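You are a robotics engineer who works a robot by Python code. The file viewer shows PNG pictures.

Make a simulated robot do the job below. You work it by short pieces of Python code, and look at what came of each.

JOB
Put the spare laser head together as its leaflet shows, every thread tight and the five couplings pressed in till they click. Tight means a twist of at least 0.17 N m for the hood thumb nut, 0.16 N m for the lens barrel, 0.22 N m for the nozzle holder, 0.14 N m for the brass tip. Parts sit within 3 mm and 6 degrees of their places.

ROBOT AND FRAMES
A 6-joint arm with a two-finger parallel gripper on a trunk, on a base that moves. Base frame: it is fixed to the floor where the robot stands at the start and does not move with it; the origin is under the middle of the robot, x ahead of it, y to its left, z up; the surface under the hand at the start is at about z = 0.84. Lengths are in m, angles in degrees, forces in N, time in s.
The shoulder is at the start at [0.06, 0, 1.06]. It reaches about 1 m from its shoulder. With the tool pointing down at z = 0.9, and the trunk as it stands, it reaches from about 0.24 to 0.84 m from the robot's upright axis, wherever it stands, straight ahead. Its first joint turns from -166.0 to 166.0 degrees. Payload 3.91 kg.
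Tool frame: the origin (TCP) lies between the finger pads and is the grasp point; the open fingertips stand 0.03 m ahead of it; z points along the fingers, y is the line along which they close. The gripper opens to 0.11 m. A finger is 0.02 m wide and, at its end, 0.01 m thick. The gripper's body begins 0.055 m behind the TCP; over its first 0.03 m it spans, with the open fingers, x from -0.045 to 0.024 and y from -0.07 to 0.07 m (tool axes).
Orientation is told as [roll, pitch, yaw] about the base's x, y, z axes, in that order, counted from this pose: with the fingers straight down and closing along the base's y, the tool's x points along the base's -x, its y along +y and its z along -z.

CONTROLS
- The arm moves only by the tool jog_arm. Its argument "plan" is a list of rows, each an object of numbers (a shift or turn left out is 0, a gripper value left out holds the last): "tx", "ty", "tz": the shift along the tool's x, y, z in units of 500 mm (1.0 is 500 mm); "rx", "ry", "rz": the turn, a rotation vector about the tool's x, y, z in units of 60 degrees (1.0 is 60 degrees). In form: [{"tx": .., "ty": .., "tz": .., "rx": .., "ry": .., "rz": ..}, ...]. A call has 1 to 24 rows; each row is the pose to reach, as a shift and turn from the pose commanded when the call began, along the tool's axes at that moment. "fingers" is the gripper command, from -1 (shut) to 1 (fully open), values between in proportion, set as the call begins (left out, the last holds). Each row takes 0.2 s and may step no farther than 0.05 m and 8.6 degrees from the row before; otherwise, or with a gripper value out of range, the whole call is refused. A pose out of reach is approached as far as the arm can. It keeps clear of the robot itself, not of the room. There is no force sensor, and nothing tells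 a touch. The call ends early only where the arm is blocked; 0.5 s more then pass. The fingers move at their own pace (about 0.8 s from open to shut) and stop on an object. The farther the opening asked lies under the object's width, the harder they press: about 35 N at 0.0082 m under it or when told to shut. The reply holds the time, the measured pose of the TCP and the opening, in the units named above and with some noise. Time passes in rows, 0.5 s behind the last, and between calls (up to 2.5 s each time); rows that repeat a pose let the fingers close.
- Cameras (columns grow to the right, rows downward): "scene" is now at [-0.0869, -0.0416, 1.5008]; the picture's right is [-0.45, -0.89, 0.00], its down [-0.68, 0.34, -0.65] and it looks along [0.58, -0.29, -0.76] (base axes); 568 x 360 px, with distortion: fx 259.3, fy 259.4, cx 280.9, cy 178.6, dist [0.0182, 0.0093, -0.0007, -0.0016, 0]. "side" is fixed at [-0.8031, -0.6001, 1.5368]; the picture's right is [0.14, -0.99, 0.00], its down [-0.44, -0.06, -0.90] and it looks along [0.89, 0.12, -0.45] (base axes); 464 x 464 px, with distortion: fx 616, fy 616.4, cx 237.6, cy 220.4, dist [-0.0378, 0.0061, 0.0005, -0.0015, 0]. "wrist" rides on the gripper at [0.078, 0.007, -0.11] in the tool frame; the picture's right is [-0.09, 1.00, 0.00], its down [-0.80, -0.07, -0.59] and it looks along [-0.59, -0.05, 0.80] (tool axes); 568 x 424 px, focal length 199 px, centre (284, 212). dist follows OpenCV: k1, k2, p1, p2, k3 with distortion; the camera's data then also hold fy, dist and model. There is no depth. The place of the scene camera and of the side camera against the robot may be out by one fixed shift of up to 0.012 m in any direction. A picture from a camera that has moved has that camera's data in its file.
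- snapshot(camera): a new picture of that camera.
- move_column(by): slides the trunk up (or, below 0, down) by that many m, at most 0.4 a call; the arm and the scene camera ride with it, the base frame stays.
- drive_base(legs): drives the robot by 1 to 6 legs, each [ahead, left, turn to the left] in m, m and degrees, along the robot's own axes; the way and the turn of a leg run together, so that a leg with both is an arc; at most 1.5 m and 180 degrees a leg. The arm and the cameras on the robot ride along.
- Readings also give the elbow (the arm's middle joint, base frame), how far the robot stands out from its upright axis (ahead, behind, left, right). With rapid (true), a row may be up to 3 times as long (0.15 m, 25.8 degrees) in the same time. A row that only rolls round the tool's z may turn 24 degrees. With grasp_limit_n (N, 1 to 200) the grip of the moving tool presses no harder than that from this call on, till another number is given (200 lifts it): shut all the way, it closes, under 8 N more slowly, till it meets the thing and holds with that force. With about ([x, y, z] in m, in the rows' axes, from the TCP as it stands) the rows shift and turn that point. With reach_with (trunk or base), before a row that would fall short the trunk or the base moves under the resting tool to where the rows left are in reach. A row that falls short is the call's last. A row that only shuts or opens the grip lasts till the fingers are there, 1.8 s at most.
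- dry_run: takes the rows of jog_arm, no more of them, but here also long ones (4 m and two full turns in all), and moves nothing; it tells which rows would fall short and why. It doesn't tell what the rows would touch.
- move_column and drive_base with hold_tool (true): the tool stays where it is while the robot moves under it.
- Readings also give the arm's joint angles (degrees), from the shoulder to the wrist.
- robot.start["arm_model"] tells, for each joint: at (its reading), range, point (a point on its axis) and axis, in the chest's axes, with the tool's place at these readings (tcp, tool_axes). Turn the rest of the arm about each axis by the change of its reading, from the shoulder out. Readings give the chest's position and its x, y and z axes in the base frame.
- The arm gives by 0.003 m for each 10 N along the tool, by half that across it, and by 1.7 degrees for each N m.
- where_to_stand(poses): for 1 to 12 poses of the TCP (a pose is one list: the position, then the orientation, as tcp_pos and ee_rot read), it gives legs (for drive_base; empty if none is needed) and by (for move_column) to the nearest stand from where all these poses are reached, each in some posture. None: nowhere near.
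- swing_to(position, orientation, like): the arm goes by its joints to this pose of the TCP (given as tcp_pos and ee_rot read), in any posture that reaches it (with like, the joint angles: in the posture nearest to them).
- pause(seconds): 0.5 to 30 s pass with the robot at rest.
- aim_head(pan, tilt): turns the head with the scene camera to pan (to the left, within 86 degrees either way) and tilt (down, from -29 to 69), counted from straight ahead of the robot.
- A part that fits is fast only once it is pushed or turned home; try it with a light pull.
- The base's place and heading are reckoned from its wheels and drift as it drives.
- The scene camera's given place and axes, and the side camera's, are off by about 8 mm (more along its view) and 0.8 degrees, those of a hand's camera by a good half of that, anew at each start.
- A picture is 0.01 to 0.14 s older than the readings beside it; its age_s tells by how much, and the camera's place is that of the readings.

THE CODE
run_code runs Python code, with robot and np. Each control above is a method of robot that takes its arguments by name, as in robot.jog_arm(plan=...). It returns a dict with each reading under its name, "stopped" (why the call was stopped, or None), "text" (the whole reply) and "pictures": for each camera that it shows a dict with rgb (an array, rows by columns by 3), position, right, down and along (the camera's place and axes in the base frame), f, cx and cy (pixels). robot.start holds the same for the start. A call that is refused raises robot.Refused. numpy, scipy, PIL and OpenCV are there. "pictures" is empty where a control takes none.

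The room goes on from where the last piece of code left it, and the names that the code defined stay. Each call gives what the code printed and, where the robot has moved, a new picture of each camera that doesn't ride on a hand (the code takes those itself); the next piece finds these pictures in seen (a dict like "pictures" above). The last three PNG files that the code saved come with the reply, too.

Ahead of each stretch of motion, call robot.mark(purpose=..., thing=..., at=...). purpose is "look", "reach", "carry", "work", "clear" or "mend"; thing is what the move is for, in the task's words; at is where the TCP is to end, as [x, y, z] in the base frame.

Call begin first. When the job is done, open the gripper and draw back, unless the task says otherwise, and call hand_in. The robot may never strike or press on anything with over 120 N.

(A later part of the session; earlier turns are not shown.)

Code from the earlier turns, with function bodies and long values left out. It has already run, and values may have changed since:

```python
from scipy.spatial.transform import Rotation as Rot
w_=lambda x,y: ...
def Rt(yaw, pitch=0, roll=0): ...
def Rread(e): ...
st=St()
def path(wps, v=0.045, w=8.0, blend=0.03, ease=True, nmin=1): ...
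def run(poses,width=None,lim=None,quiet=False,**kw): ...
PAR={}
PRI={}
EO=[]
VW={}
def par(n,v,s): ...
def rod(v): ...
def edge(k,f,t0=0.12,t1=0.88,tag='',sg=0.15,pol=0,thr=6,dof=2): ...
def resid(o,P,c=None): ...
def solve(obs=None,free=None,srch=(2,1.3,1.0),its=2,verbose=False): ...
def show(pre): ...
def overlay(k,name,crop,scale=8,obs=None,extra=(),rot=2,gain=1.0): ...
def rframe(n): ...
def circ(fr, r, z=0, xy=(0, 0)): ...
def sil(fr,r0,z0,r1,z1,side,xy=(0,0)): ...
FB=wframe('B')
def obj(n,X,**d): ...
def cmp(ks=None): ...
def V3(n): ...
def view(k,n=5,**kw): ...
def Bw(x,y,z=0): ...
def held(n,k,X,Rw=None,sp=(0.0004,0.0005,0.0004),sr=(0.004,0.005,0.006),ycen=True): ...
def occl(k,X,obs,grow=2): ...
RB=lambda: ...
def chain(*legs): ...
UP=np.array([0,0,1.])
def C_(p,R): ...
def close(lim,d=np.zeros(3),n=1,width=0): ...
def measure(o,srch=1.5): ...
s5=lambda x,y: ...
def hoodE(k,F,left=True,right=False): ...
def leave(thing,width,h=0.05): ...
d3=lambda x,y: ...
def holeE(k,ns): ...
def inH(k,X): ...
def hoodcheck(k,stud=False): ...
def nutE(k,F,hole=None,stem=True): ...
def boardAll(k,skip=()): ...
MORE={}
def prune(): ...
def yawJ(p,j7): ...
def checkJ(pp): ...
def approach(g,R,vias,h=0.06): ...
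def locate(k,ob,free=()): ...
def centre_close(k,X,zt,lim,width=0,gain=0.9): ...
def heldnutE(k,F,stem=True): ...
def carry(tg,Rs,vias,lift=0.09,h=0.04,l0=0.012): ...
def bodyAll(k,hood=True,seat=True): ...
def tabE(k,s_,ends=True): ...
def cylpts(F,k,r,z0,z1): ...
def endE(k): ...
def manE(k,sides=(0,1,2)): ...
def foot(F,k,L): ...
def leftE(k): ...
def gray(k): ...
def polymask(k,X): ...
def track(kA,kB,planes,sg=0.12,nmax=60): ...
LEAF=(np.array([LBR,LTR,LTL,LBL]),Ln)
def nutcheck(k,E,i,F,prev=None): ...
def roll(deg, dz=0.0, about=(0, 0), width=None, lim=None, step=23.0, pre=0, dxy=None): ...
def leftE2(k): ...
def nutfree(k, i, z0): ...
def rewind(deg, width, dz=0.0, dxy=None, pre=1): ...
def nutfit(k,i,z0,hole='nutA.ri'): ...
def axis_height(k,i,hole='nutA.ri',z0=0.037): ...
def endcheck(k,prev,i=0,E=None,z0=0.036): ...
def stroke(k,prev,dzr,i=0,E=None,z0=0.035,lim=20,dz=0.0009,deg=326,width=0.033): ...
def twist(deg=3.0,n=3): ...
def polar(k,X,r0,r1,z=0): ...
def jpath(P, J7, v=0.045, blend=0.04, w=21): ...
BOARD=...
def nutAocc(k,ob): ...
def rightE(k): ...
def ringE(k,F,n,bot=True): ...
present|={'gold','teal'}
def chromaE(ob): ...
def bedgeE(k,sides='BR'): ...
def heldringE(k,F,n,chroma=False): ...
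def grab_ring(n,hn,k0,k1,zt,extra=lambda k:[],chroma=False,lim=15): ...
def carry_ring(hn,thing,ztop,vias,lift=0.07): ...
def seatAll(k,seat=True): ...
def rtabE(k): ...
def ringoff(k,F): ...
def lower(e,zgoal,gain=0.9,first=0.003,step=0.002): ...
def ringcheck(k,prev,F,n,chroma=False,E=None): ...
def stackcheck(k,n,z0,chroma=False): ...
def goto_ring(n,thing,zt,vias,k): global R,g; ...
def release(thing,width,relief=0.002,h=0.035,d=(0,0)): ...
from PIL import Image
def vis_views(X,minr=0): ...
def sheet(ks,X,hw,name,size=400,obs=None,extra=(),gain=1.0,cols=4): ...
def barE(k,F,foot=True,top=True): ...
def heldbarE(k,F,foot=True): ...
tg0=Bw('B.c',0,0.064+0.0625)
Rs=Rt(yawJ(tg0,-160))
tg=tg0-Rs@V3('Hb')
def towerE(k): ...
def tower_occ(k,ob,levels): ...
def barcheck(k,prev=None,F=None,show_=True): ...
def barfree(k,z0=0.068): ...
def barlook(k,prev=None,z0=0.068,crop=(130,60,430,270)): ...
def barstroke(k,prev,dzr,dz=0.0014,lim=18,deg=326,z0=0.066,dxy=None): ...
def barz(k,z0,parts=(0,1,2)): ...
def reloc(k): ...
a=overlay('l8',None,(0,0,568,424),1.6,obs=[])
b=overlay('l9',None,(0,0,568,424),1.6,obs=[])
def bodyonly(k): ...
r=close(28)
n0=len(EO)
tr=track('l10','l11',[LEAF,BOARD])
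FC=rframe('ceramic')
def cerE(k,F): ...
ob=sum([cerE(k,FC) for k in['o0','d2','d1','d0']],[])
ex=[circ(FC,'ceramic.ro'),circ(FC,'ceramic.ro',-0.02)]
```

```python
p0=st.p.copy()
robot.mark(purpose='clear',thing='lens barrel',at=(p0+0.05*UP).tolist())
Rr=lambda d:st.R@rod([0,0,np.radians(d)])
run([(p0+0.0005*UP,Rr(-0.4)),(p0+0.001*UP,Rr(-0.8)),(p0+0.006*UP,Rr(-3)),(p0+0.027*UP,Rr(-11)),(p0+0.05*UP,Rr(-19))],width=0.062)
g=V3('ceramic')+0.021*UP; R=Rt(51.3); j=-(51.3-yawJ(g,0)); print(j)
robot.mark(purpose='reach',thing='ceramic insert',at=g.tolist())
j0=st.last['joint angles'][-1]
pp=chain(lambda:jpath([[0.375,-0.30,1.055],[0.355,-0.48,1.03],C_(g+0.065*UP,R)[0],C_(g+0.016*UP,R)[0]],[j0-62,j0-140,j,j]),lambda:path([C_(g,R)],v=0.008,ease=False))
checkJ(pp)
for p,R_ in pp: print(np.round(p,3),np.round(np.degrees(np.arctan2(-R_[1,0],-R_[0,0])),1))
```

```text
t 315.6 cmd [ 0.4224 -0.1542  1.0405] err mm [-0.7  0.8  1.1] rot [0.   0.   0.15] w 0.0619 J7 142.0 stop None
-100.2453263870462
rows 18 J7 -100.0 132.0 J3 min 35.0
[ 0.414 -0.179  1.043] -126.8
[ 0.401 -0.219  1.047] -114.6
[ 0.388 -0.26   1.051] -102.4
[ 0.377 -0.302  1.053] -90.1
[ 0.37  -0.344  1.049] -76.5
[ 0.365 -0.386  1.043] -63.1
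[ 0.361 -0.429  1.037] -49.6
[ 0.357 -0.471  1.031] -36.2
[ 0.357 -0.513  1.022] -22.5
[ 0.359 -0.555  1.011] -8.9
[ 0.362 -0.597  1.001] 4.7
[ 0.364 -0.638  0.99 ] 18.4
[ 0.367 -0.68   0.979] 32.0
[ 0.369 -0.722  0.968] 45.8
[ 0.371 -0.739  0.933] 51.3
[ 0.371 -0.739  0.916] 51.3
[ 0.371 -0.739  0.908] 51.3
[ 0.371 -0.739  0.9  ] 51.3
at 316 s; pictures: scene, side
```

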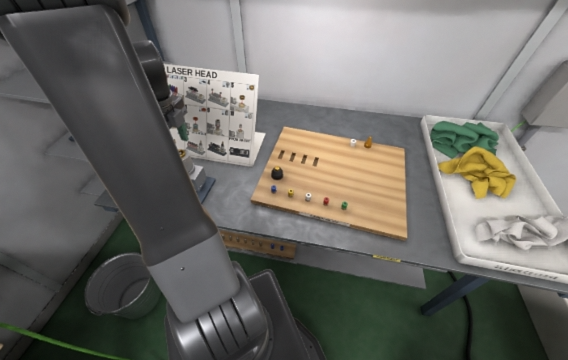

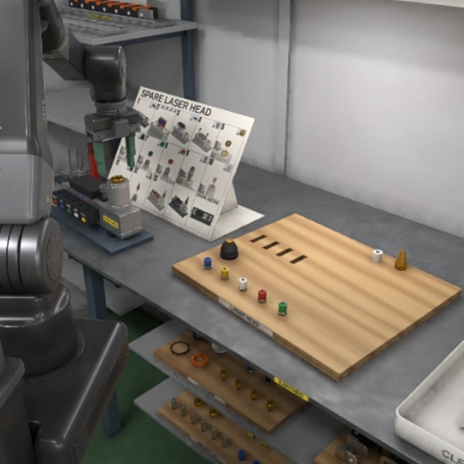

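```python
run(pp,width=0.038,rapid=True)
MORE['ceramic']=cerE
view('c0'); ob=boardAll('c0')+bedgeE('c0','BR'); locate('c0',ob)
print(inH('c0',V3('ceramic'))*1e3); overlay('c0','a.png',(0,0,568,270),3);
```

```text
t 320.2 cmd [ 0.3705 -0.7391  0.8995] err mm [0.9 1.1 0.5] rot [ 0.13  0.16 -0.1 ] w 0.0383 J7 -100.0 stop None
c0 true-cmd [0.8 0.6 0.7] [ 0.05  0.17 -0.09] read-cmd [0.9 1.1 0.5] cam-cmd [0.3 0.2 1.1]
[ 1.4734  0.4113 21.322 ]
at 320 s; pictures: scene, side, a.png
```

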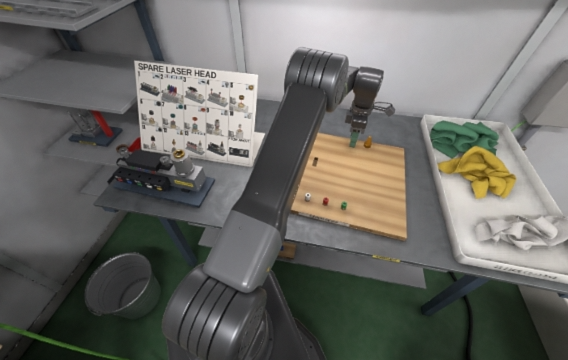

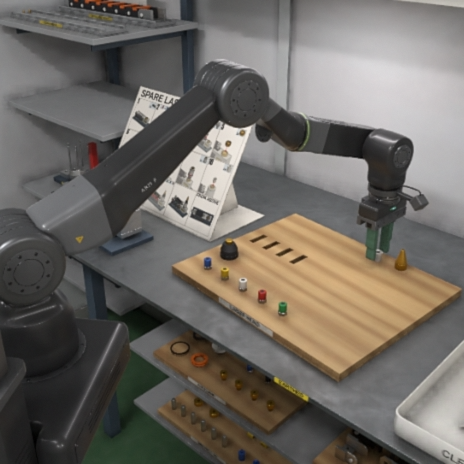

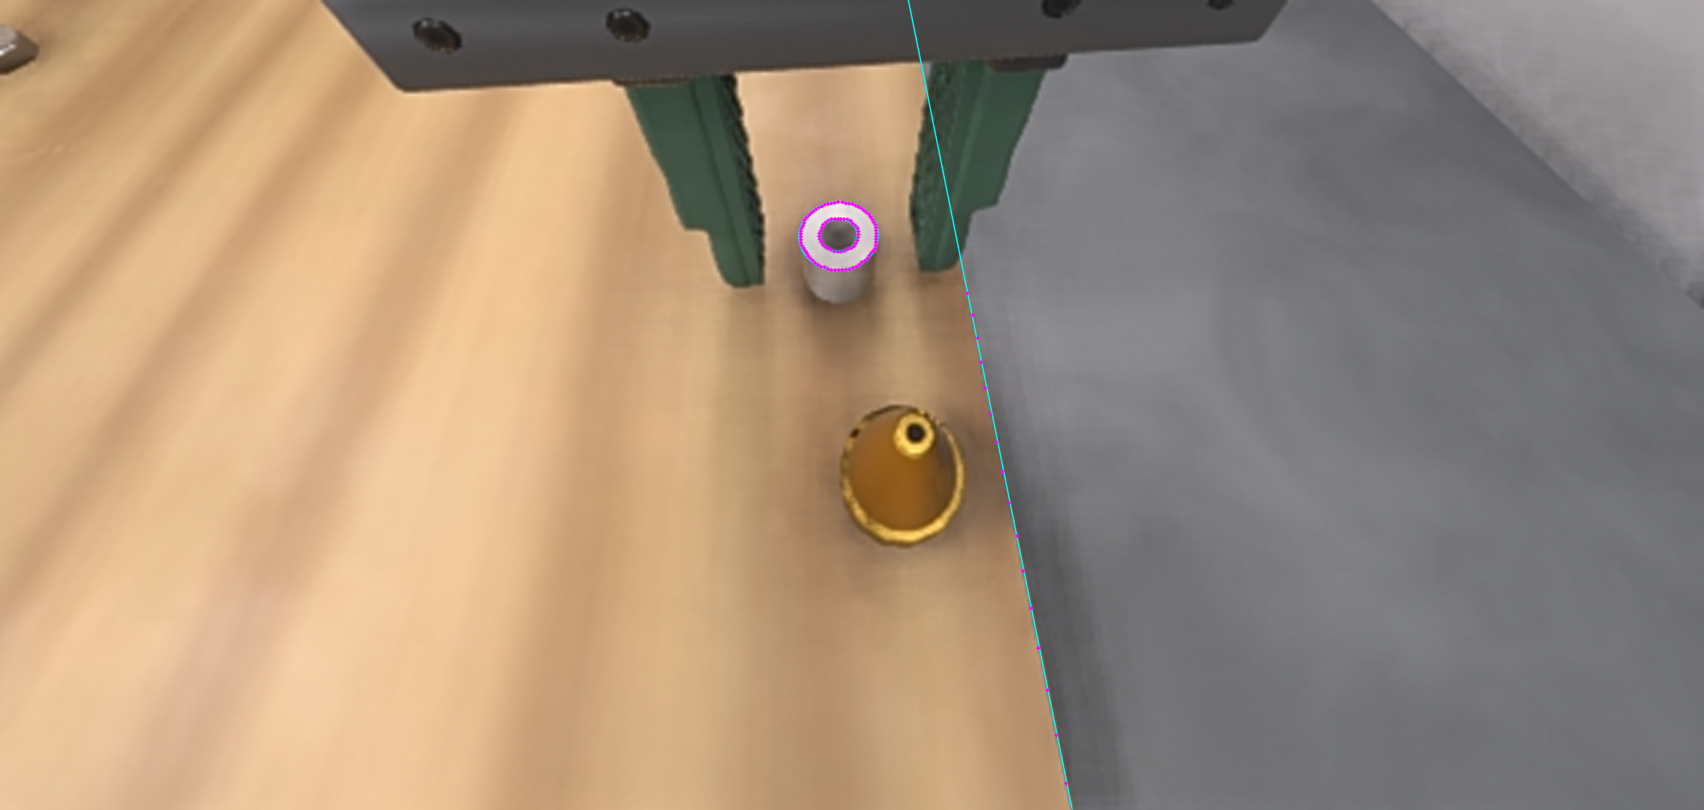

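```python
r=centre_close('c0',V3('ceramic'),0.0208,10)
present.discard('ceramic')
view('c1'); ob=boardAll('c1')+bedgeE('c1','BR'); solve(ob,lambda m:m.startswith('c1.'),srch=(3,2,1))
# the tip's hole as a landmark, from the picture before
par('tip.x',0.3413,0.003);par('tip.y',-0.7872,0.003);par('tip.z',0.9043,0.003);par('tip.ri',0.0016,0.001); FT=rframe('tip')
th=[edge(k,circ(FT,'tip.ri'),0,0.98,'tip_h',pol=1,dof=3) for k in['t0','t1','a0','d0','c0']]
solve(th,lambda m:m.startswith('tip.'),srch=(4,2,1)); show('tip')
ob+=[edge('c1',circ(FT,'tip.ri'),0,0.98,'tip_h',pol=1,dof=3)]
ob+=track('c0','c1',[BOARD],sg=0.2); solve(ob,lambda m:m.startswith('c1.'),srch=(2,1)); prune(); cmp(['c1']); VW['c1']['contact']=True
Hc=held('Hc','c1',V3('ceramic'),sp=(0.0006,0.0003,0.0003)); show('Hc')
def heldcerE(k,F):
    ob=[edge(k,circ(F,'ceramic.ri'),0,0.98,'cer_i',pol=1,dof=3),edge(k,circ(F,'ceramic.ro'),-0.17,0.17,'cer_f',sg=0.2),edge(k,circ(F,'ceramic.ro'),0.33,0.67,'cer_n',sg=0.2)]
    for o in ob:o['nomask']=True
    return ob
ho=heldcerE('c1',Hc); solve(ho,lambda m:m.startswith('Hc.'),srch=(1.5,1)); show('Hc')
overlay('c1','b.png',(255,150,325,220),10,gain=1.1,extra=[circ(Hc,0.0095,-0.02)]);
```

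```text
t 321.5 cmd [ 0.3694 -0.7399  0.899 ] err mm [0.1 0.  1.2] rot [ 0.14  0.02 -0.1 ] w 0.0237 J7 -100.2 stop None
tip.x=343.09(0.08) tip.y=-787.35(0.04) tip.z=902.82(0.11) tip.ri=1.70(0.03)
c1 true-cmd [0.7 0.5 0.9] [ 0.17  0.11 -0.12] read-cmd [0.1 0.  1.2] cam-cmd [0.8 0.2 0.6]
Hc.x=0.11(0.00) Hc.y=0.00(0.00) Hc.z=21.02(0.00) Hc.rx=0.00(0.00) Hc.ry=0.06(0.00) Hc.rz=0.00(0.00)
Hc.x=0.13(0.19) Hc.y=0.01(0.10) Hc.z=21.06(0.28) Hc.rx=-0.00(0.23) Hc.ry=0.11(0.28) Hc.rz=0.00(0.34)
at 322 s; pictures: scene, side, b.png
```

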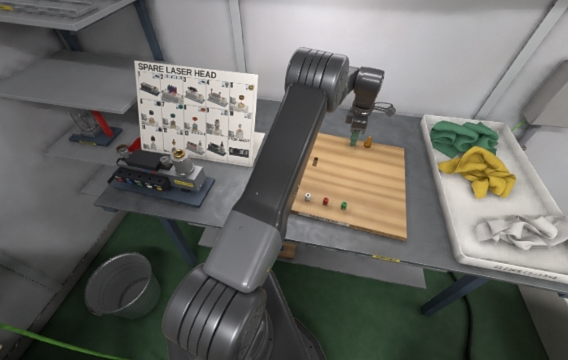

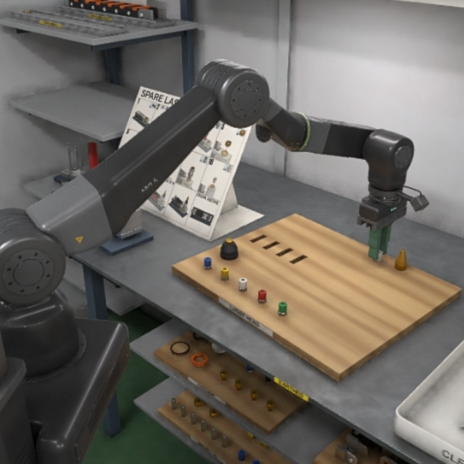

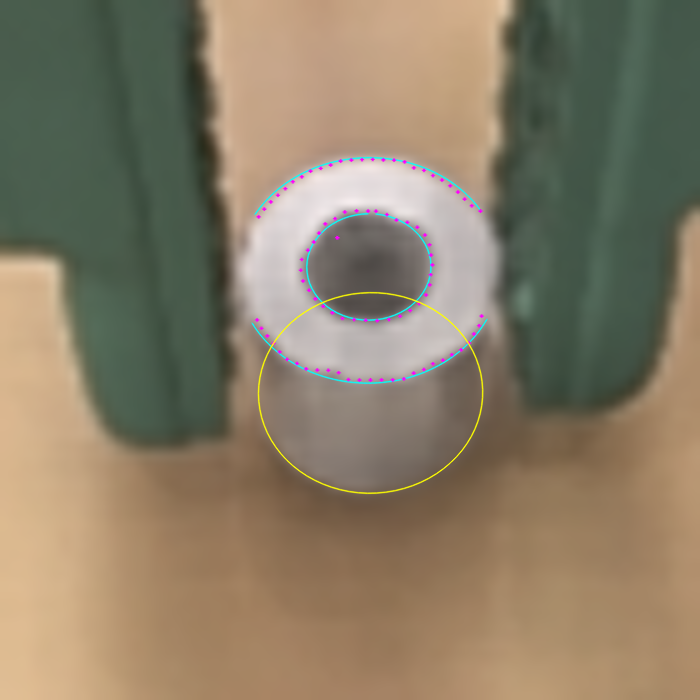

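```python
w_=VW['c1']['p']['read']['gripper_width']; print('width',w_); assert w_<0.0215
PAR['ceramic.ro']=0.0098; PAR['ceramic.ri']=0.00495
tg0=Bw('B.c',0,0.0965); Rs=Rt(yawJ(tg0,-160)); tg=tg0-Rs@V3('Hc')
robot.mark(purpose='carry',thing='ceramic insert',at=(tg-0.012*UP).tolist())
p0=st.p.copy(); j0=st.last['joint angles'][-1]
pp=chain(lambda:path([(p0+0.012*UP,st.R)],v=0.012,ease=False),
 lambda:jpath([p0+0.07*UP,[0.36,-0.43,1.05],[0.385,-0.27,1.07],tg+0.03*UP,C_(tg+0.008*UP,Rs)[0]],[j0-3,-137,-153,-160,-160],w=8),
 lambda:path([C_(tg,Rs)],v=0.004,ease=False))
run(checkJ(pp))
# the barrel as a fixed landmark
FBs=lambda P,c:(lambda o,R:(o+R@np.array([P['B.c']+P['S.x'],P['S.y'],P['S.z']]),R))(*FB(P,c))
par('S.x',0,0.0002);par('S.y',0,0.0002);par('S.z',0.0650,0.001)
def barS(k,collar=True):
    ob=[edge(k,circ(FBs,'bar.ro'),0.02,0.98,'bar_t',sg=0.15,dof=3),edge(k,circ(FBs,'bar.rf',lambda P:-P['bar.h']),0.3,0.7,'bar_f',sg=0.3,thr=4)]
    if collar: ob+=[edge(k,circ(FBs,'bar.rc'),0.28,0.72,'bar_cb',sg=0.3,pol=1)]
    return ob
def topcheck(k,F,r_,L,heldE,prev=None,collar=True,levels=[],free=(),crop=(170,90,410,270)):
    view(k); ob=towerE(k); tower_occ(k,ob,[(.0275,0,.066)]+levels); o2=barS(k,collar); tower_occ(k,o2[:2],[(.015,.064,.073)]+levels); ob+=o2
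    occl(k,cylpts(F,k,r_,0,-L),ob)
    solve(ob,lambda m:m.startswith((k+'.',)+tuple(free)),srch=(3,2,1)); prune(); cmp([k])
    ho=heldE(k,F)
    for o in ho: measure(o,1.5)
    print('held residuals',[np.round(np.median(resid(o,PAR)),2) for o in ho if o['t'] is not None],'tower',[np.round(np.median(resid(o,PAR)),2) for o in o2 if o['t'] is not None]); EO[:]=[o for o in EO if not any(o is h for h in ho)]
    e,tl=foot(F,k,L); e=e-[PAR['B.c']+PAR['S.x'],PAR['S.y'],0]; print(k,'foot',e*1e3,tl); overlay(k,'a.png',crop,6,obs=ob+ho,gain=1.1); return e
e=topcheck('c2',Hc,0.0102,0.02,heldcerE,free=('S.',)); show('S.')
```

```text
width 0.0237
Traceback (most recent call last):
  File "code122", line 1, in <module>
    w_=VW['c1']['p']['read']['gripper_width']; print('width',w_); assert w_<0.0215
                                                                         ^^^^^^^^^
AssertionError
at 322 s; pictures: none, as the robot has not moved
```

```python
r=robot.snapshot(camera='wrist'); print(r['clock'],r['gripper_width'],r['tcp_pos'])
view('c1b'); print(VW['c1b']['p']['read']['gripper_width'],VW['c1b']['p']['read']['clock'])
a=overlay('c1',None,(255,150,325,220),10,obs=[],gain=1.1);b=overlay('c1b',None,(255,150,325,220),10,obs=[],gain=1.1)
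Image.fromarray(np.hstack([a,b])).save('a.png')
```

```text
Traceback (most recent call last):
  File "code123", line 1, in <module>
    r=robot.snapshot(camera='wrist'); print(r['clock'],r['gripper_width'],r['tcp_pos'])
                                            ~^^^^^^^^^
KeyError: 'clock'
at 322 s; pictures: none, as the robot has not moved
```

```python
print(r.keys(), r['text'])
view('c1b')
a=overlay('c1',None,(255,150,325,220),10,obs=[],gain=1.1);b=overlay('c1b',None,(255,150,325,220),10,obs=[],gain=1.1)
Image.fromarray(np.hstack([a,b])).save('a.png')
# finger positions against known openings
for k in['c0','c1','c1b','o1','o2','t2','l2']:
    im=VW[k]['p']['rgb'].astype(float); row=im[176:181].mean(0); gm=(row[:,1]-row[:,0]>8)&(row[:,1]>row[:,2])
    xs=np.where(gm[230:350])[0]+230; d=np.diff(xs); i=np.argmax(d); print(k,VW[k]['p']['read']['gripper_width'],xs[0],xs[i],xs[i+1],xs[-1],xs[-1]-xs[0])
```

```text
dict_keys(['stopped', 'text', 'taken', 'pictures']) taken
c0 0.0383 315 315 316 325 10
c1 0.0237 304 304 305 313 9
c1b 0.0237 304 304 305 313 9
o1 0.0363 313 313 314 323 10
o2 0.0354 256 261 312 326 70
t2 0.0351 256 261 279 326 70
l2 0.0495 322 322 323 336 14
at 322 s; pictures: a.png
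```

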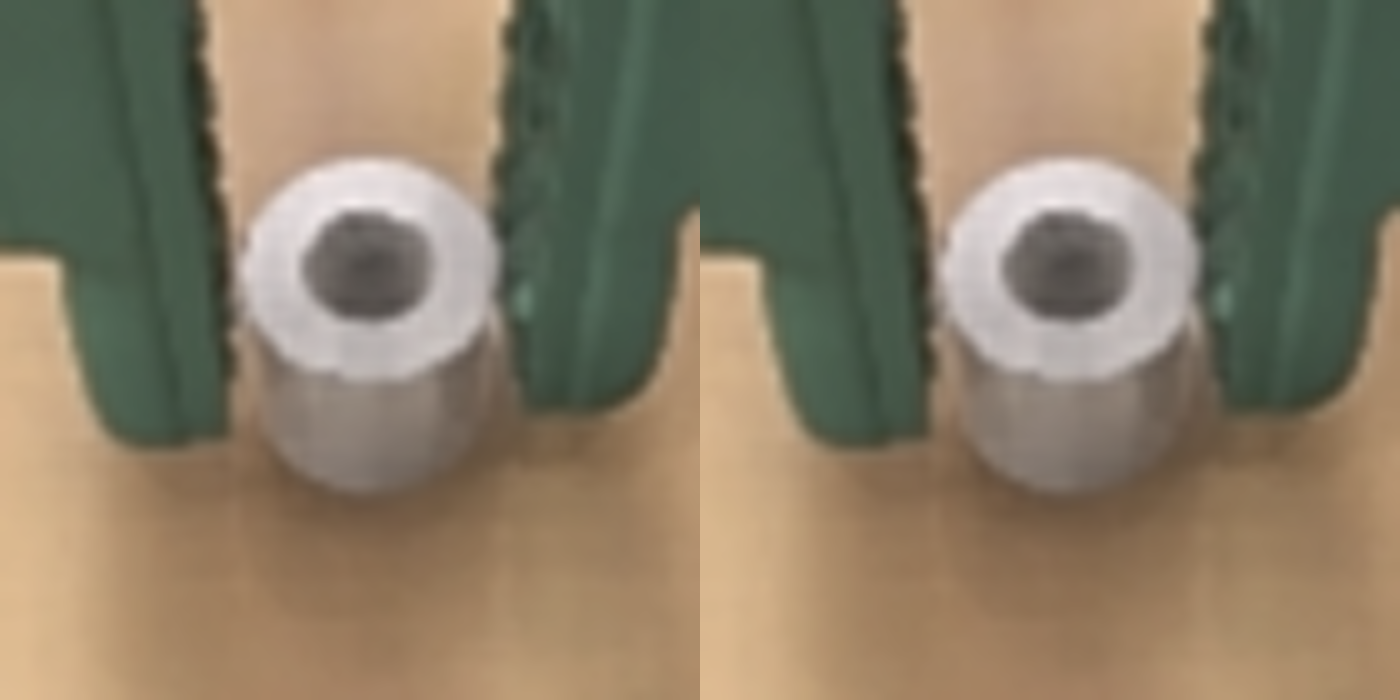

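```python
r=robot.pause(seconds=0.5); st.last=r; print(r['clock'],r['gripper_width'])
view('c3'); ob=bedgeE('c3','BR')+[edge('c3',circ(FT,'tip.ri'),0,0.98,'tip_h',pol=1,dof=3)]; solve(ob,lambda m:m.startswith('c3.'),srch=(3,2,1))
ob+=track('c0','c3',[BOARD],sg=0.2); solve(ob,lambda m:m.startswith('c3.'),srch=(2,1)); prune(); cmp(['c3']); VW['c3']['contact']=True
PAR['ceramic.ro']=0.0098; PAR['ceramic.ri']=0.00495
EO[:]=[o for o in EO if not(o['k']=='c1' and o['tag'].startswith('cer_'))]
Hc=held('Hc','c3',V3('ceramic'),sp=(0.0006,0.0003,0.0003)); show('Hc')
ho=heldcerE('c3',Hc); solve(ho,lambda m:m.startswith('Hc.'),srch=(1.5,1)); show('Hc')
overlay('c3','b.png',(255,150,325,220),10,gain=1.1,extra=[circ(Hc,0.0095,-0.02)]);
```

```text
322.3 0.0192
c3 true-cmd [ 0.7 -0.3  1.2] [ 0.21  0.2  -0.11] read-cmd [ 0.6 -0.5  1. ] cam-cmd [1.7 1.5 0.9]
Hc.x=-0.56(0.19) Hc.y=0.00(0.10) Hc.z=21.31(0.28) Hc.rx=0.00(0.23) Hc.ry=0.04(0.28) Hc.rz=0.00(0.34)
Hc.x=-0.11(0.18) Hc.y=0.10(0.09) Hc.z=21.32(0.28) Hc.rx=-0.01(0.23) Hc.ry=-0.02(0.28) Hc.rz=0.00(0.34)
at 322 s; pictures: scene, side, b.png
```

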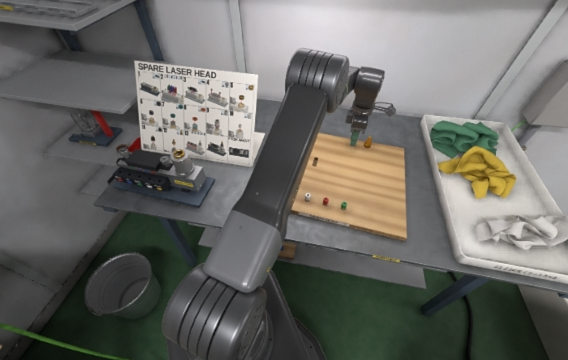

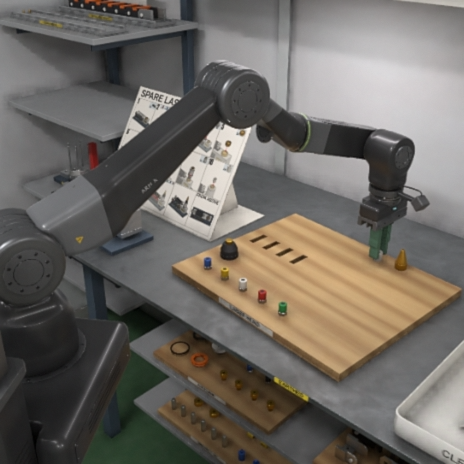

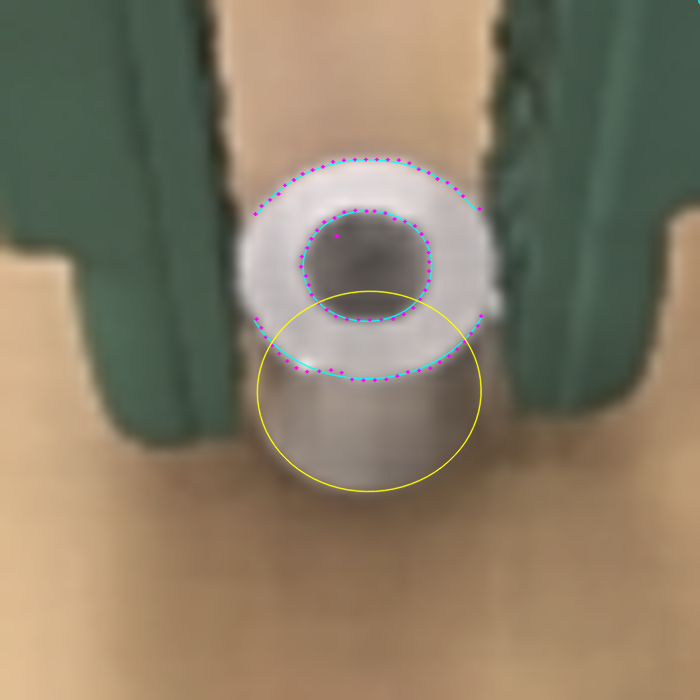

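```python
tg0=Bw('B.c',0,0.0965); Rs=Rt(yawJ(tg0,-160)); tg=tg0-Rs@V3('Hc')
robot.mark(purpose='carry',thing='ceramic insert',at=(tg-0.012*UP).tolist())
p0=st.p.copy(); j0=st.last['joint angles'][-1]
pp=chain(lambda:path([(p0+0.012*UP,st.R)],v=0.012,ease=False),
 lambda:jpath([p0+0.07*UP,[0.36,-0.43,1.05],[0.385,-0.27,1.07],tg+0.03*UP,C_(tg+0.008*UP,Rs)[0]],[j0-3,-137,-153,-160,-160],w=8),
 lambda:path([C_(tg,Rs)],v=0.004,ease=False))
run(checkJ(pp))
FBs=lambda P,c:(lambda o,R:(o+R@np.array([P['B.c']+P['S.x'],P['S.y'],P['S.z']]),R))(*FB(P,c))
par('S.x',0,0.0002);par('S.y',0,0.0002);par('S.z',0.0650,0.001)
def barS(k,collar=True):
    ob=[edge(k,circ(FBs,'bar.ro'),0.02,0.98,'bar_t',sg=0.15,dof=3),edge(k,circ(FBs,'bar.rf',lambda P:-P['bar.h']),0.3,0.7,'bar_f',sg=0.3,thr=4)]
    if collar: ob+=[edge(k,circ(FBs,'bar.rc'),0.28,0.72,'bar_cb',sg=0.3,pol=1)]
    return ob
def topcheck(k,F,r_,L,heldE,prev=None,collar=True,levels=[],free=(),crop=(170,90,410,270)):
    view(k); ob=towerE(k); tower_occ(k,ob,[(.0275,0,.066)]+levels); o2=barS(k,collar); tower_occ(k,o2[:1],[(.015,.064,.073)]+levels); ob+=o2
    occl(k,cylpts(F,k,r_,0,-L),ob)
    solve(ob,lambda m:m.startswith((k+'.',)+tuple(free)),srch=(3,2,1)); prune(); cmp([k])
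    ho=heldE(k,F)
    for o in ho: measure(o,1.5)
    print('held residuals',[np.round(np.median(resid(o,PAR)),2) for o in ho if o['t'] is not None],'tower',[np.round(np.median(resid(o,PAR)),2) for o in o2 if o['t'] is not None]); EO[:]=[o for o in EO if not any(o is h for h in ho)]
    e,tl=foot(F,k,L); e=e-[PAR['B.c']+PAR['S.x'],PAR['S.y'],0]; print(k,'foot',e*1e3,tl); overlay(k,'a.png',crop,6,obs=ob+ho,gain=1.1); return e
e=topcheck('c4',Hc,0.0102,0.02,heldcerE,free=('S.',)); show('S.')
```

```text
rows 20 J7 -160.0 -100.0 J3 min 35.0
t 326.8 cmd [ 0.4218 -0.1545  1.0383] err mm [0.8 2.7 2.6] rot [ 0.14  0.17 -0.05] w 0.0192 J7 -159.8 stop None
c4 true-cmd [0.3 1.4 2.4] [0.11 0.22 0.04] read-cmd [0.8 2.7 2.6] cam-cmd [-0.6  1.8  2.4]
held residuals [np.float64(0.03), np.float64(-0.1), np.float64(-0.21)] tower [np.float64(0.06), np.float64(0.1), np.float64(0.09)]
c4 foot [ 1.9992  0.5849 78.5196] [ 0.06 -0.25]
S.hx=5.90(0.01) S.hy=21.95(0.02) S.z=65.20(0.56) S.L=61.70(0.46) S.x=-0.22(0.14) S.y=-0.02(0.16)
at 327 s; pictures: scene, side, a.png
```

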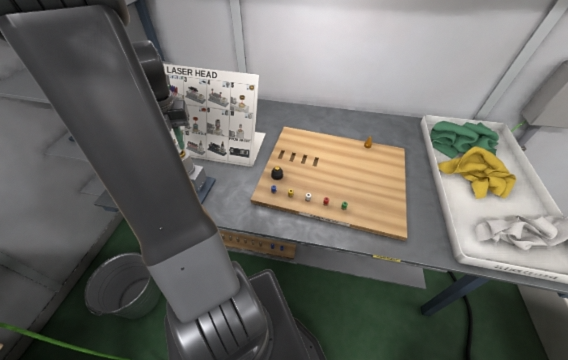

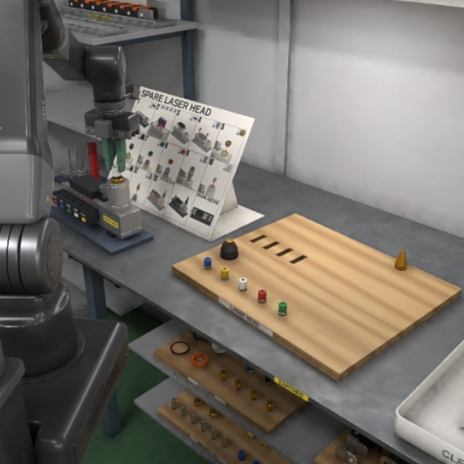

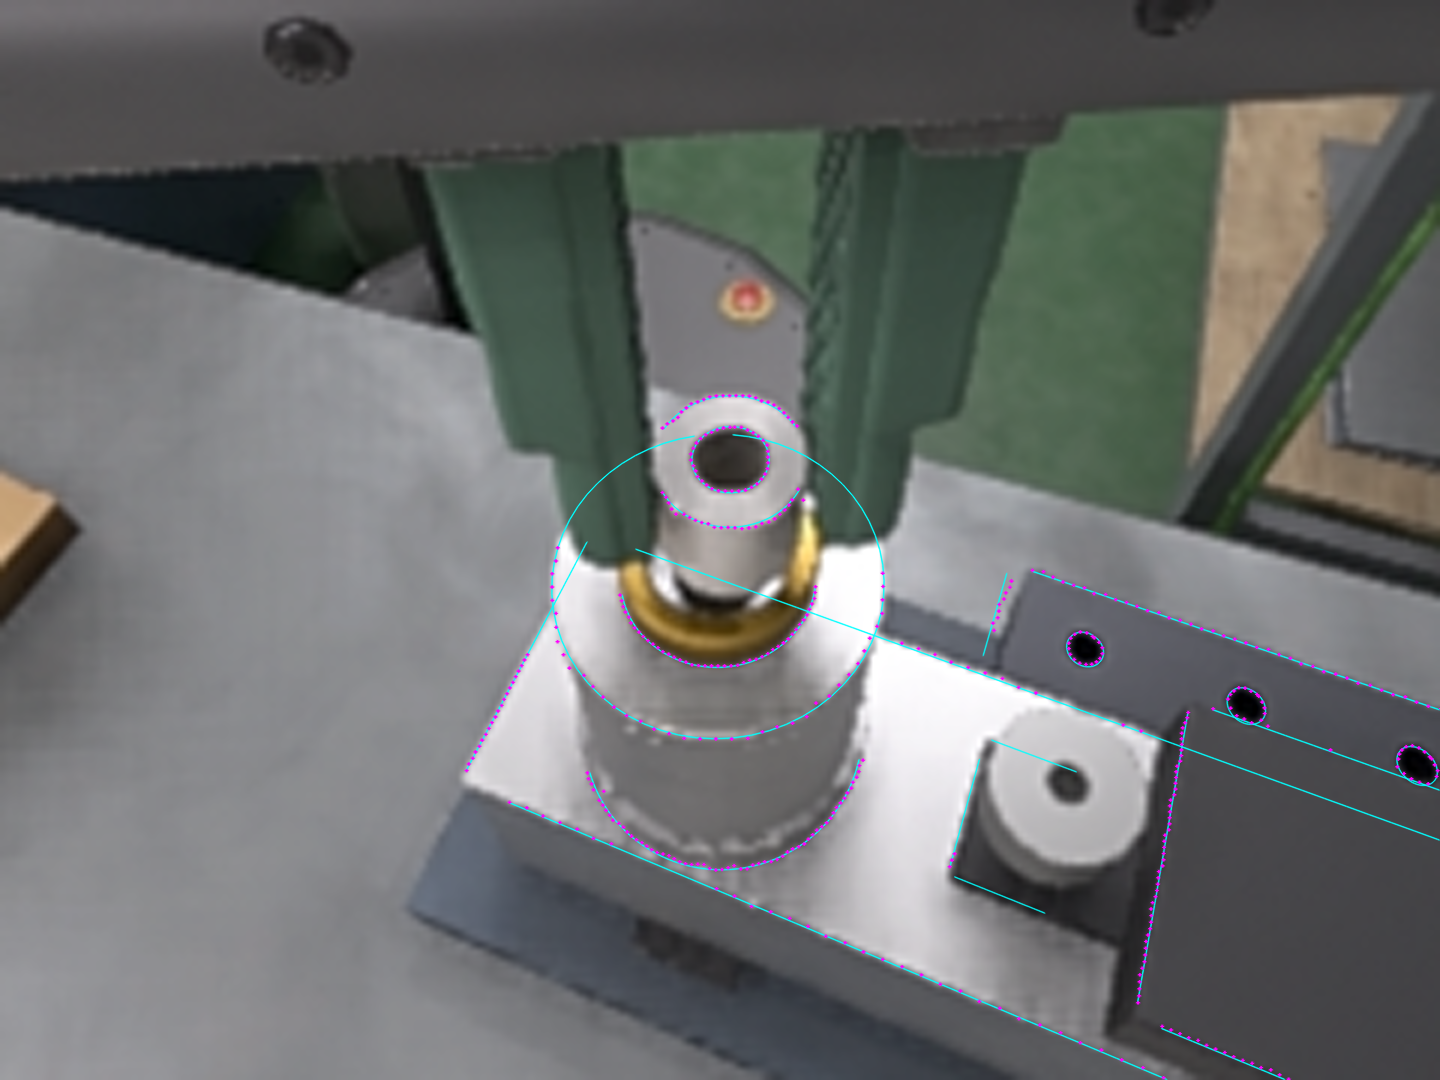

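```python
a=st.p-RB()@np.array([0.8*e[0],0.8*e[1],0])
run([(a-0.001*UP,st.R),(a-0.0025*UP,st.R)])
e=topcheck('c5',Hc,0.0102,0.02,heldcerE)
```

```text
t 328.1 cmd [ 0.4211 -0.156   1.0358] err mm [-0.4  1.1  0.6] rot [ 0.14  0.17 -0.15] w 0.0192 J7 -160.1 stop None
c5 true-cmd [-0.7  0.6  0.8] [0.1  0.23 0.  ] read-cmd [-0.4  1.1  0.6] cam-cmd [-2.2  2.9  0.5]
held residuals [np.float64(0.07), np.float64(-0.18), np.float64(-0.21)] tower [np.float64(-0.01), np.float64(0.05), np.float64(0.08)]
c5 foot [-0.8005  0.4348 74.4395] [ 0.07 -0.25]
at 328 s; pictures: scene, side, a.png
```

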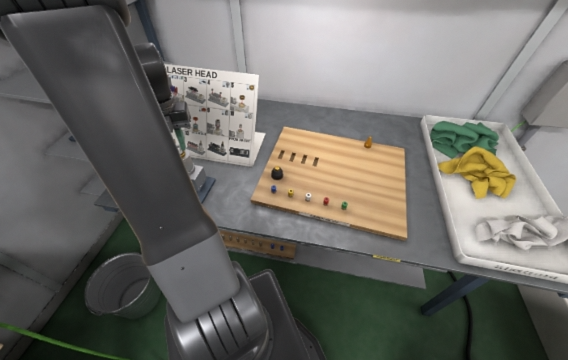

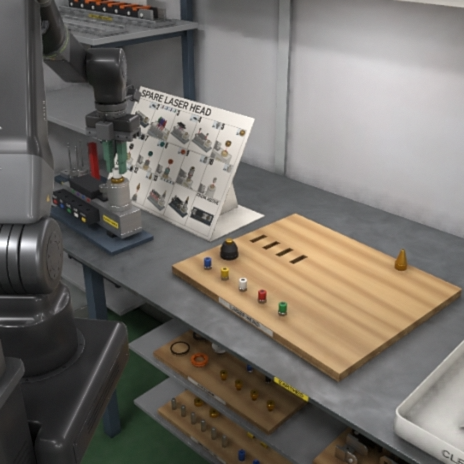

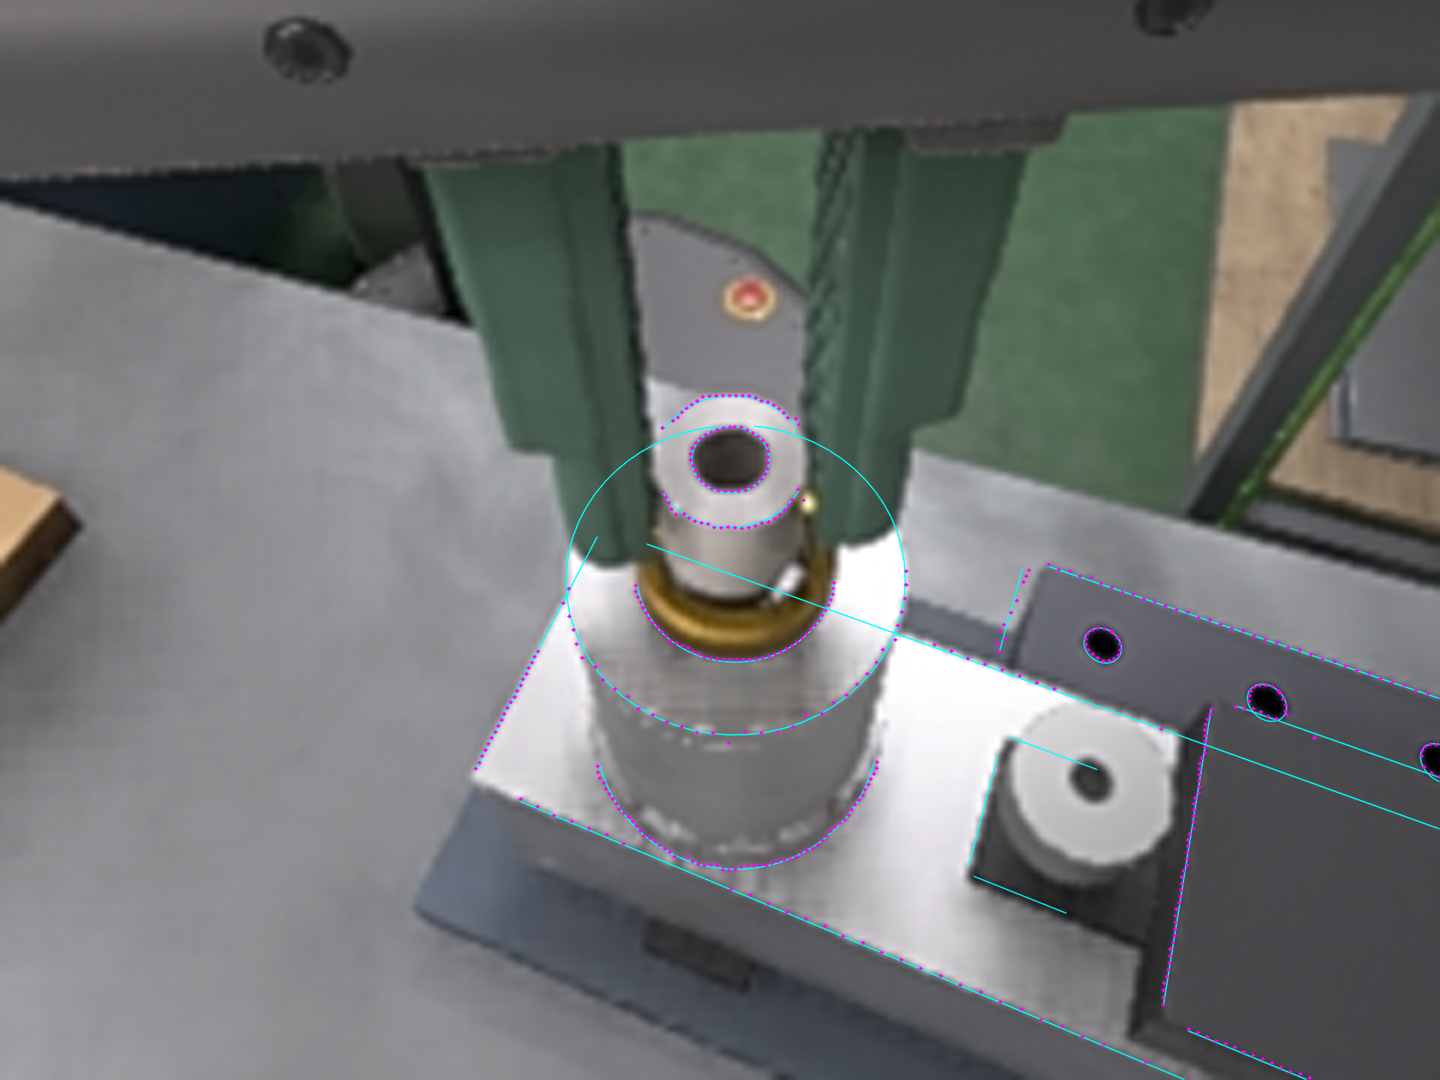

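```python
lower(e,0.0642,gain=0.8,first=0.0015)
e=topcheck('c6',Hc,0.0102,0.02,heldcerE)
```

```text
t 330.0 cmd [ 0.4218 -0.1557  1.0256] err mm [-1.2  0.2  0.4] rot [ 0.14  0.17 -0.15] w 0.0192 J7 -160.2 stop None
c6 true-cmd [-1.4  0.3  1.7] [ 0.19  0.18 -0.02] read-cmd [-1.2  0.2  0.4] cam-cmd [-2.4  1.   0.2]
held residuals [np.float64(0.06), np.float64(0.28), np.float64(-0.28)] tower [np.float64(0.03), np.float64(0.06), np.float64(0.01)]
c6 foot [-0.7873  0.4462 65.0876] [-0.02 -0.28]
at 330 s; pictures: scene, side, a.png
```

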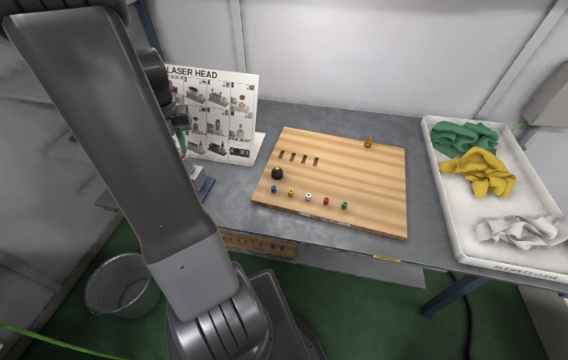

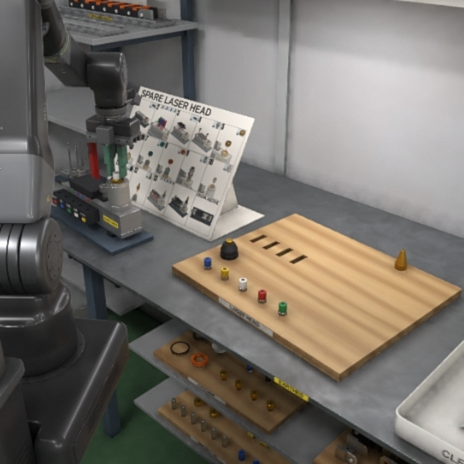

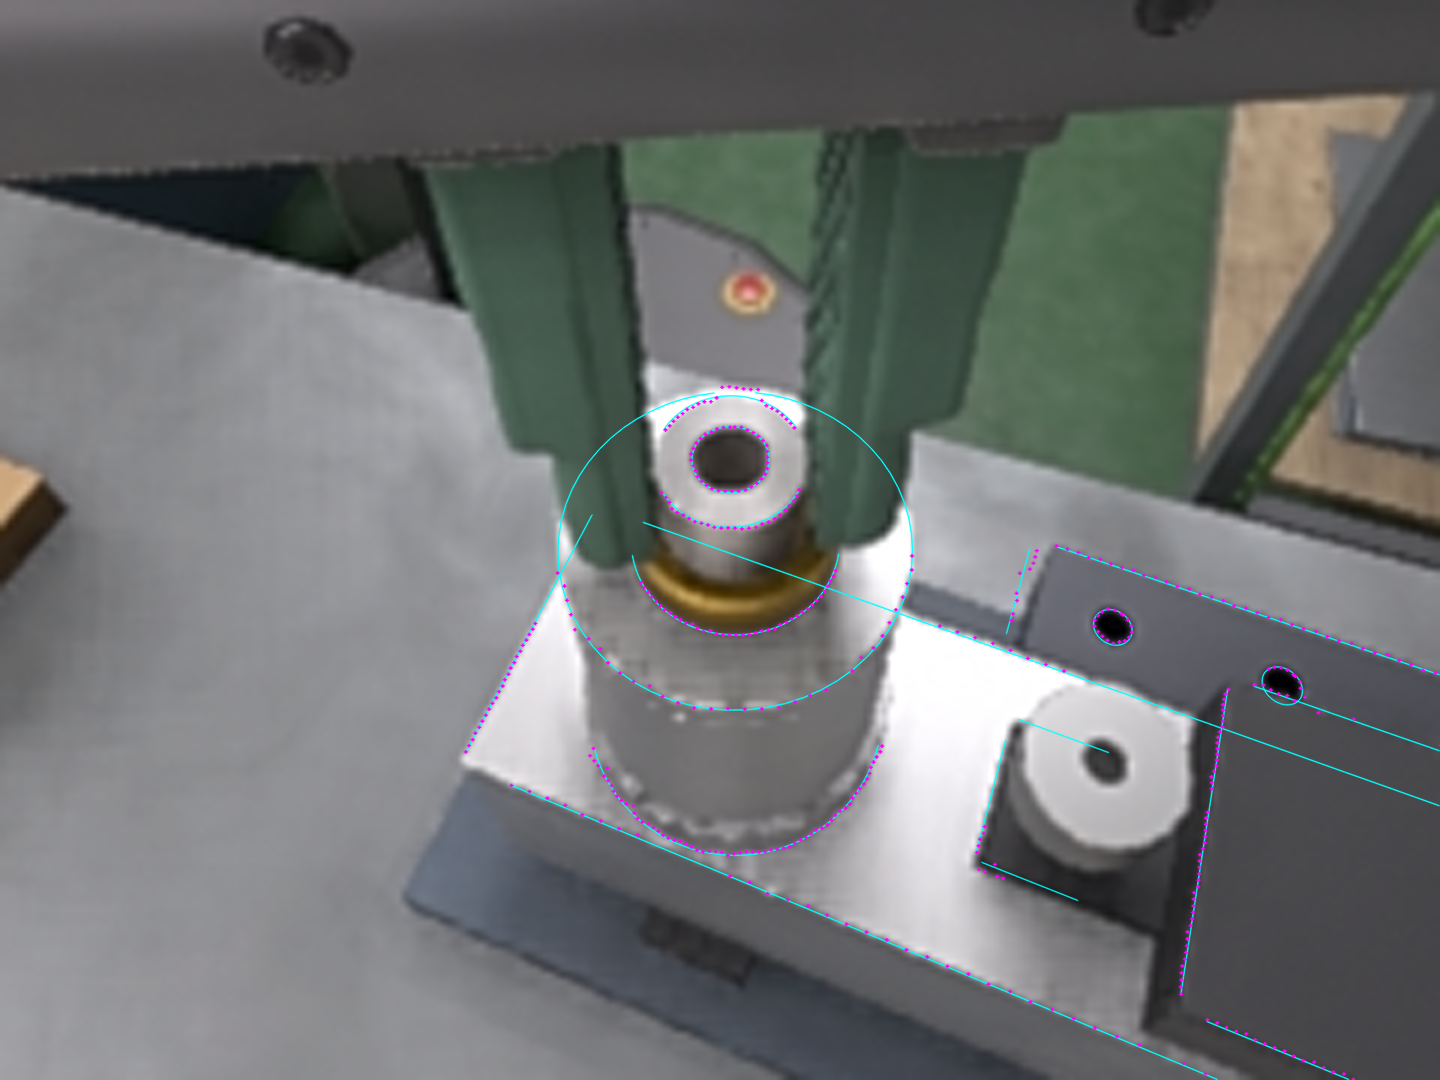

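```python
FH=obj('hol',[0.3406,-0.4213,0.8977],rs=0.0078,hs=0.006,rt=0.012,rc=0.0185,zc=0.021,rf=0.0195,zf=0.032,h=0.0388)
neg=lambda n:(lambda P:-P[n])
def holX(F): return [circ(F,'hol.rs'),circ(F,'hol.rs',neg('hol.hs')),circ(F,'hol.rt',neg('hol.hs')),circ(F,'hol.rc',neg('hol.zc')),circ(F,'hol.rf',neg('hol.h'))]
sheet(['p0','r0','n0','b0'],V3('hol')-0.02*UP,0.032,'a.png',size=700,extra=holX(FH),cols=2,gain=1.5)
```

```text
at 330 s; pictures: a.png
```

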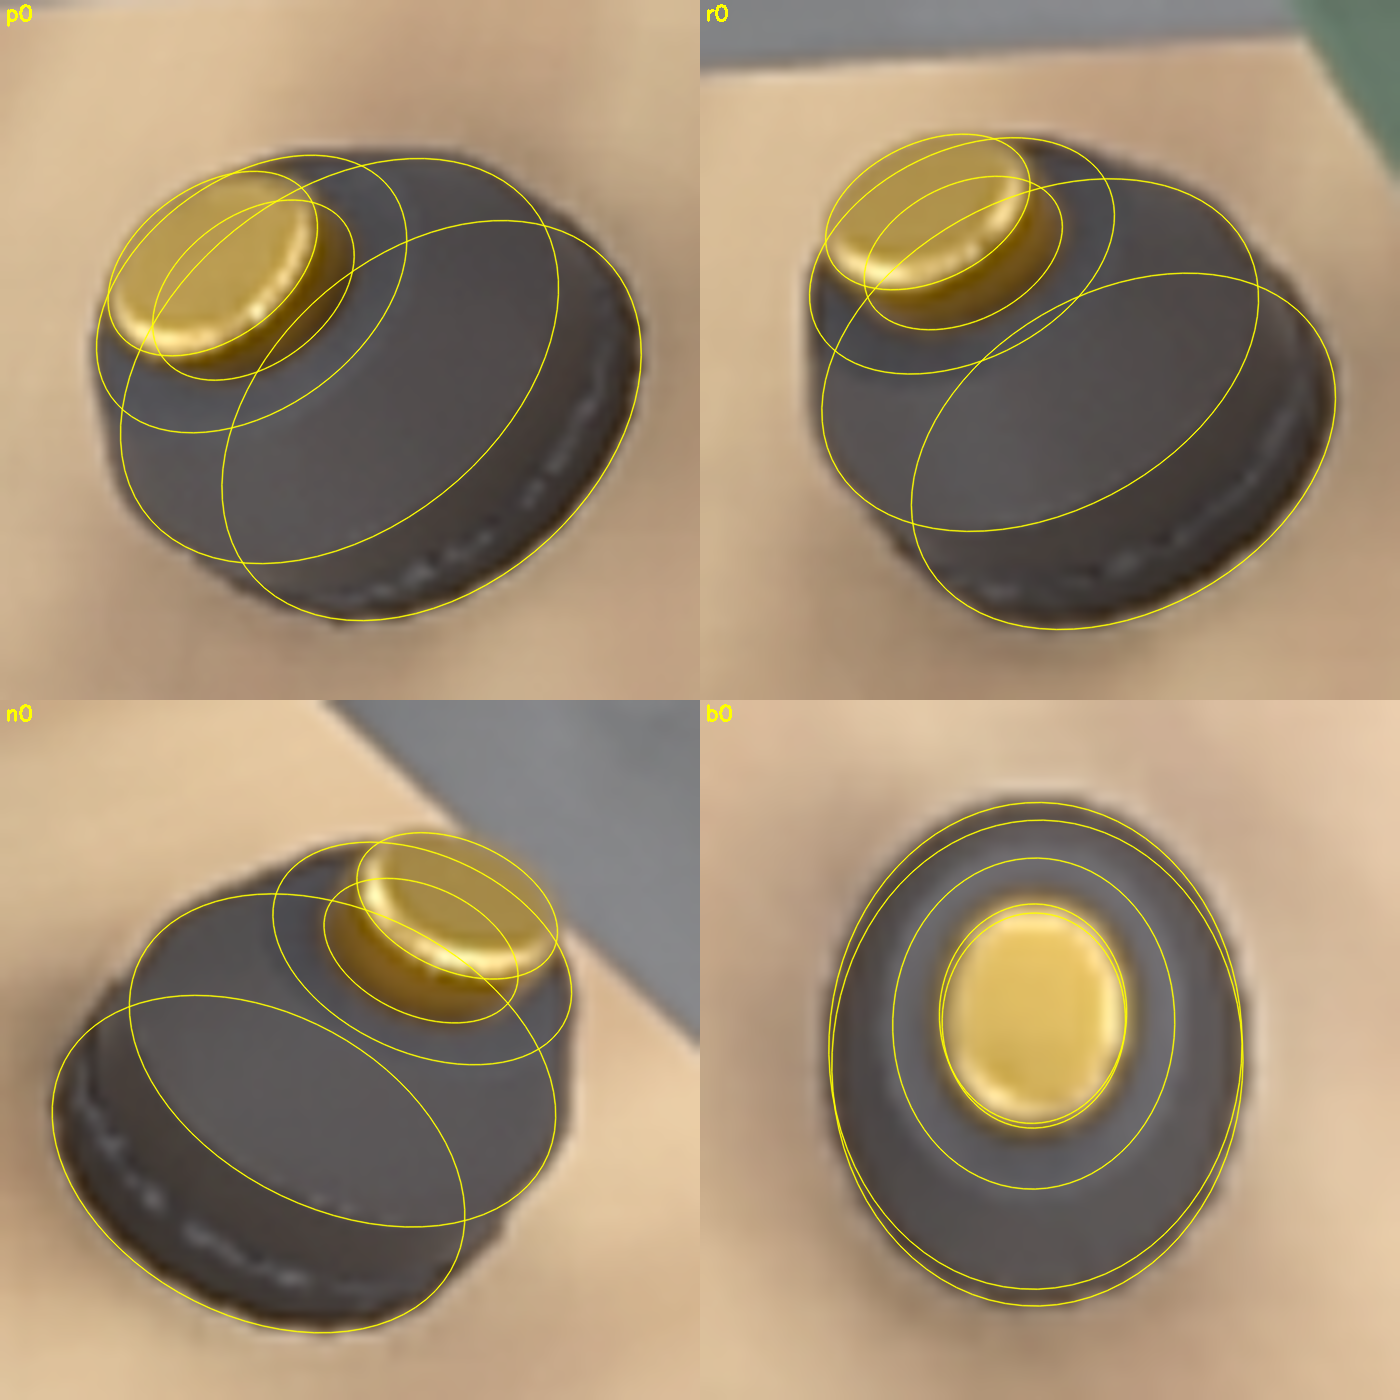

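```python
PAR['hol.rc']=0.019; PAR['hol.zc']=0.020; PRI['hol.zc']=(0.020,0.001); PRI['hol.hs']=(0.006,0.001); PAR['hol.rt']=0.0128
def holE(k,F,onboard=True):
    hb=(lambda P:0.8589-P['hol.z']) if onboard else neg('hol.h')
    ob=[edge(k,circ(F,'hol.rf',hb),0.29,0.71,'hol_f',sg=0.2,pol=1)]
    ob+=chromaE([edge(k,circ(F,'hol.rs',neg('hol.hs')),0.3,0.7,'hol_sb',sg=0.35)])
    ob+=[edge(k,sil(F,'hol.rc',neg('hol.zc'),'hol.rt',neg('hol.hs'),s_),0.1,0.9,'hol_c',sg=0.25) for s_ in(-1,1)]
    return ob
ob=[]
for k in['p0','p1','r0','r1','n0','n1']: ob+=holE(k,FH)
ob+=[edge('b0',circ(FH,'hol.rs'),0,0.98,'hol_s',dof=3)]+[edge(k,circ(FH,'hol.rs'),0.1,0.3,'hol_s') for k in['p0']]+[edge(k,circ(FH,'hol.rs'),0.7,0.9,'hol_s') for k in['p0']]
solve(ob,lambda n:n.startswith('hol.'),srch=(2,1.5,1)); prune(); PAR['hol.h']=PAR['hol.z']-0.8589; show('hol.')
sheet(['p0','r0','n0','b0'],V3('hol')-0.02*UP,0.032,'a.png',size=600,obs=ob,cols=2,gain=1.5)
```

```text
hol.x=340.65(0.04) hol.y=-421.20(0.10) hol.z=898.36(0.23) hol.rs=7.58(0.07) hol.hs=7.00(0.29) hol.rt=12.60(0.13) hol.rc=18.82(0.50) hol.zc=19.99(0.99) hol.rf=19.52(0.09) hol.zf=32.00(0.00) hol.h=39.46(0.00)
at 330 s; pictures: a.png
```

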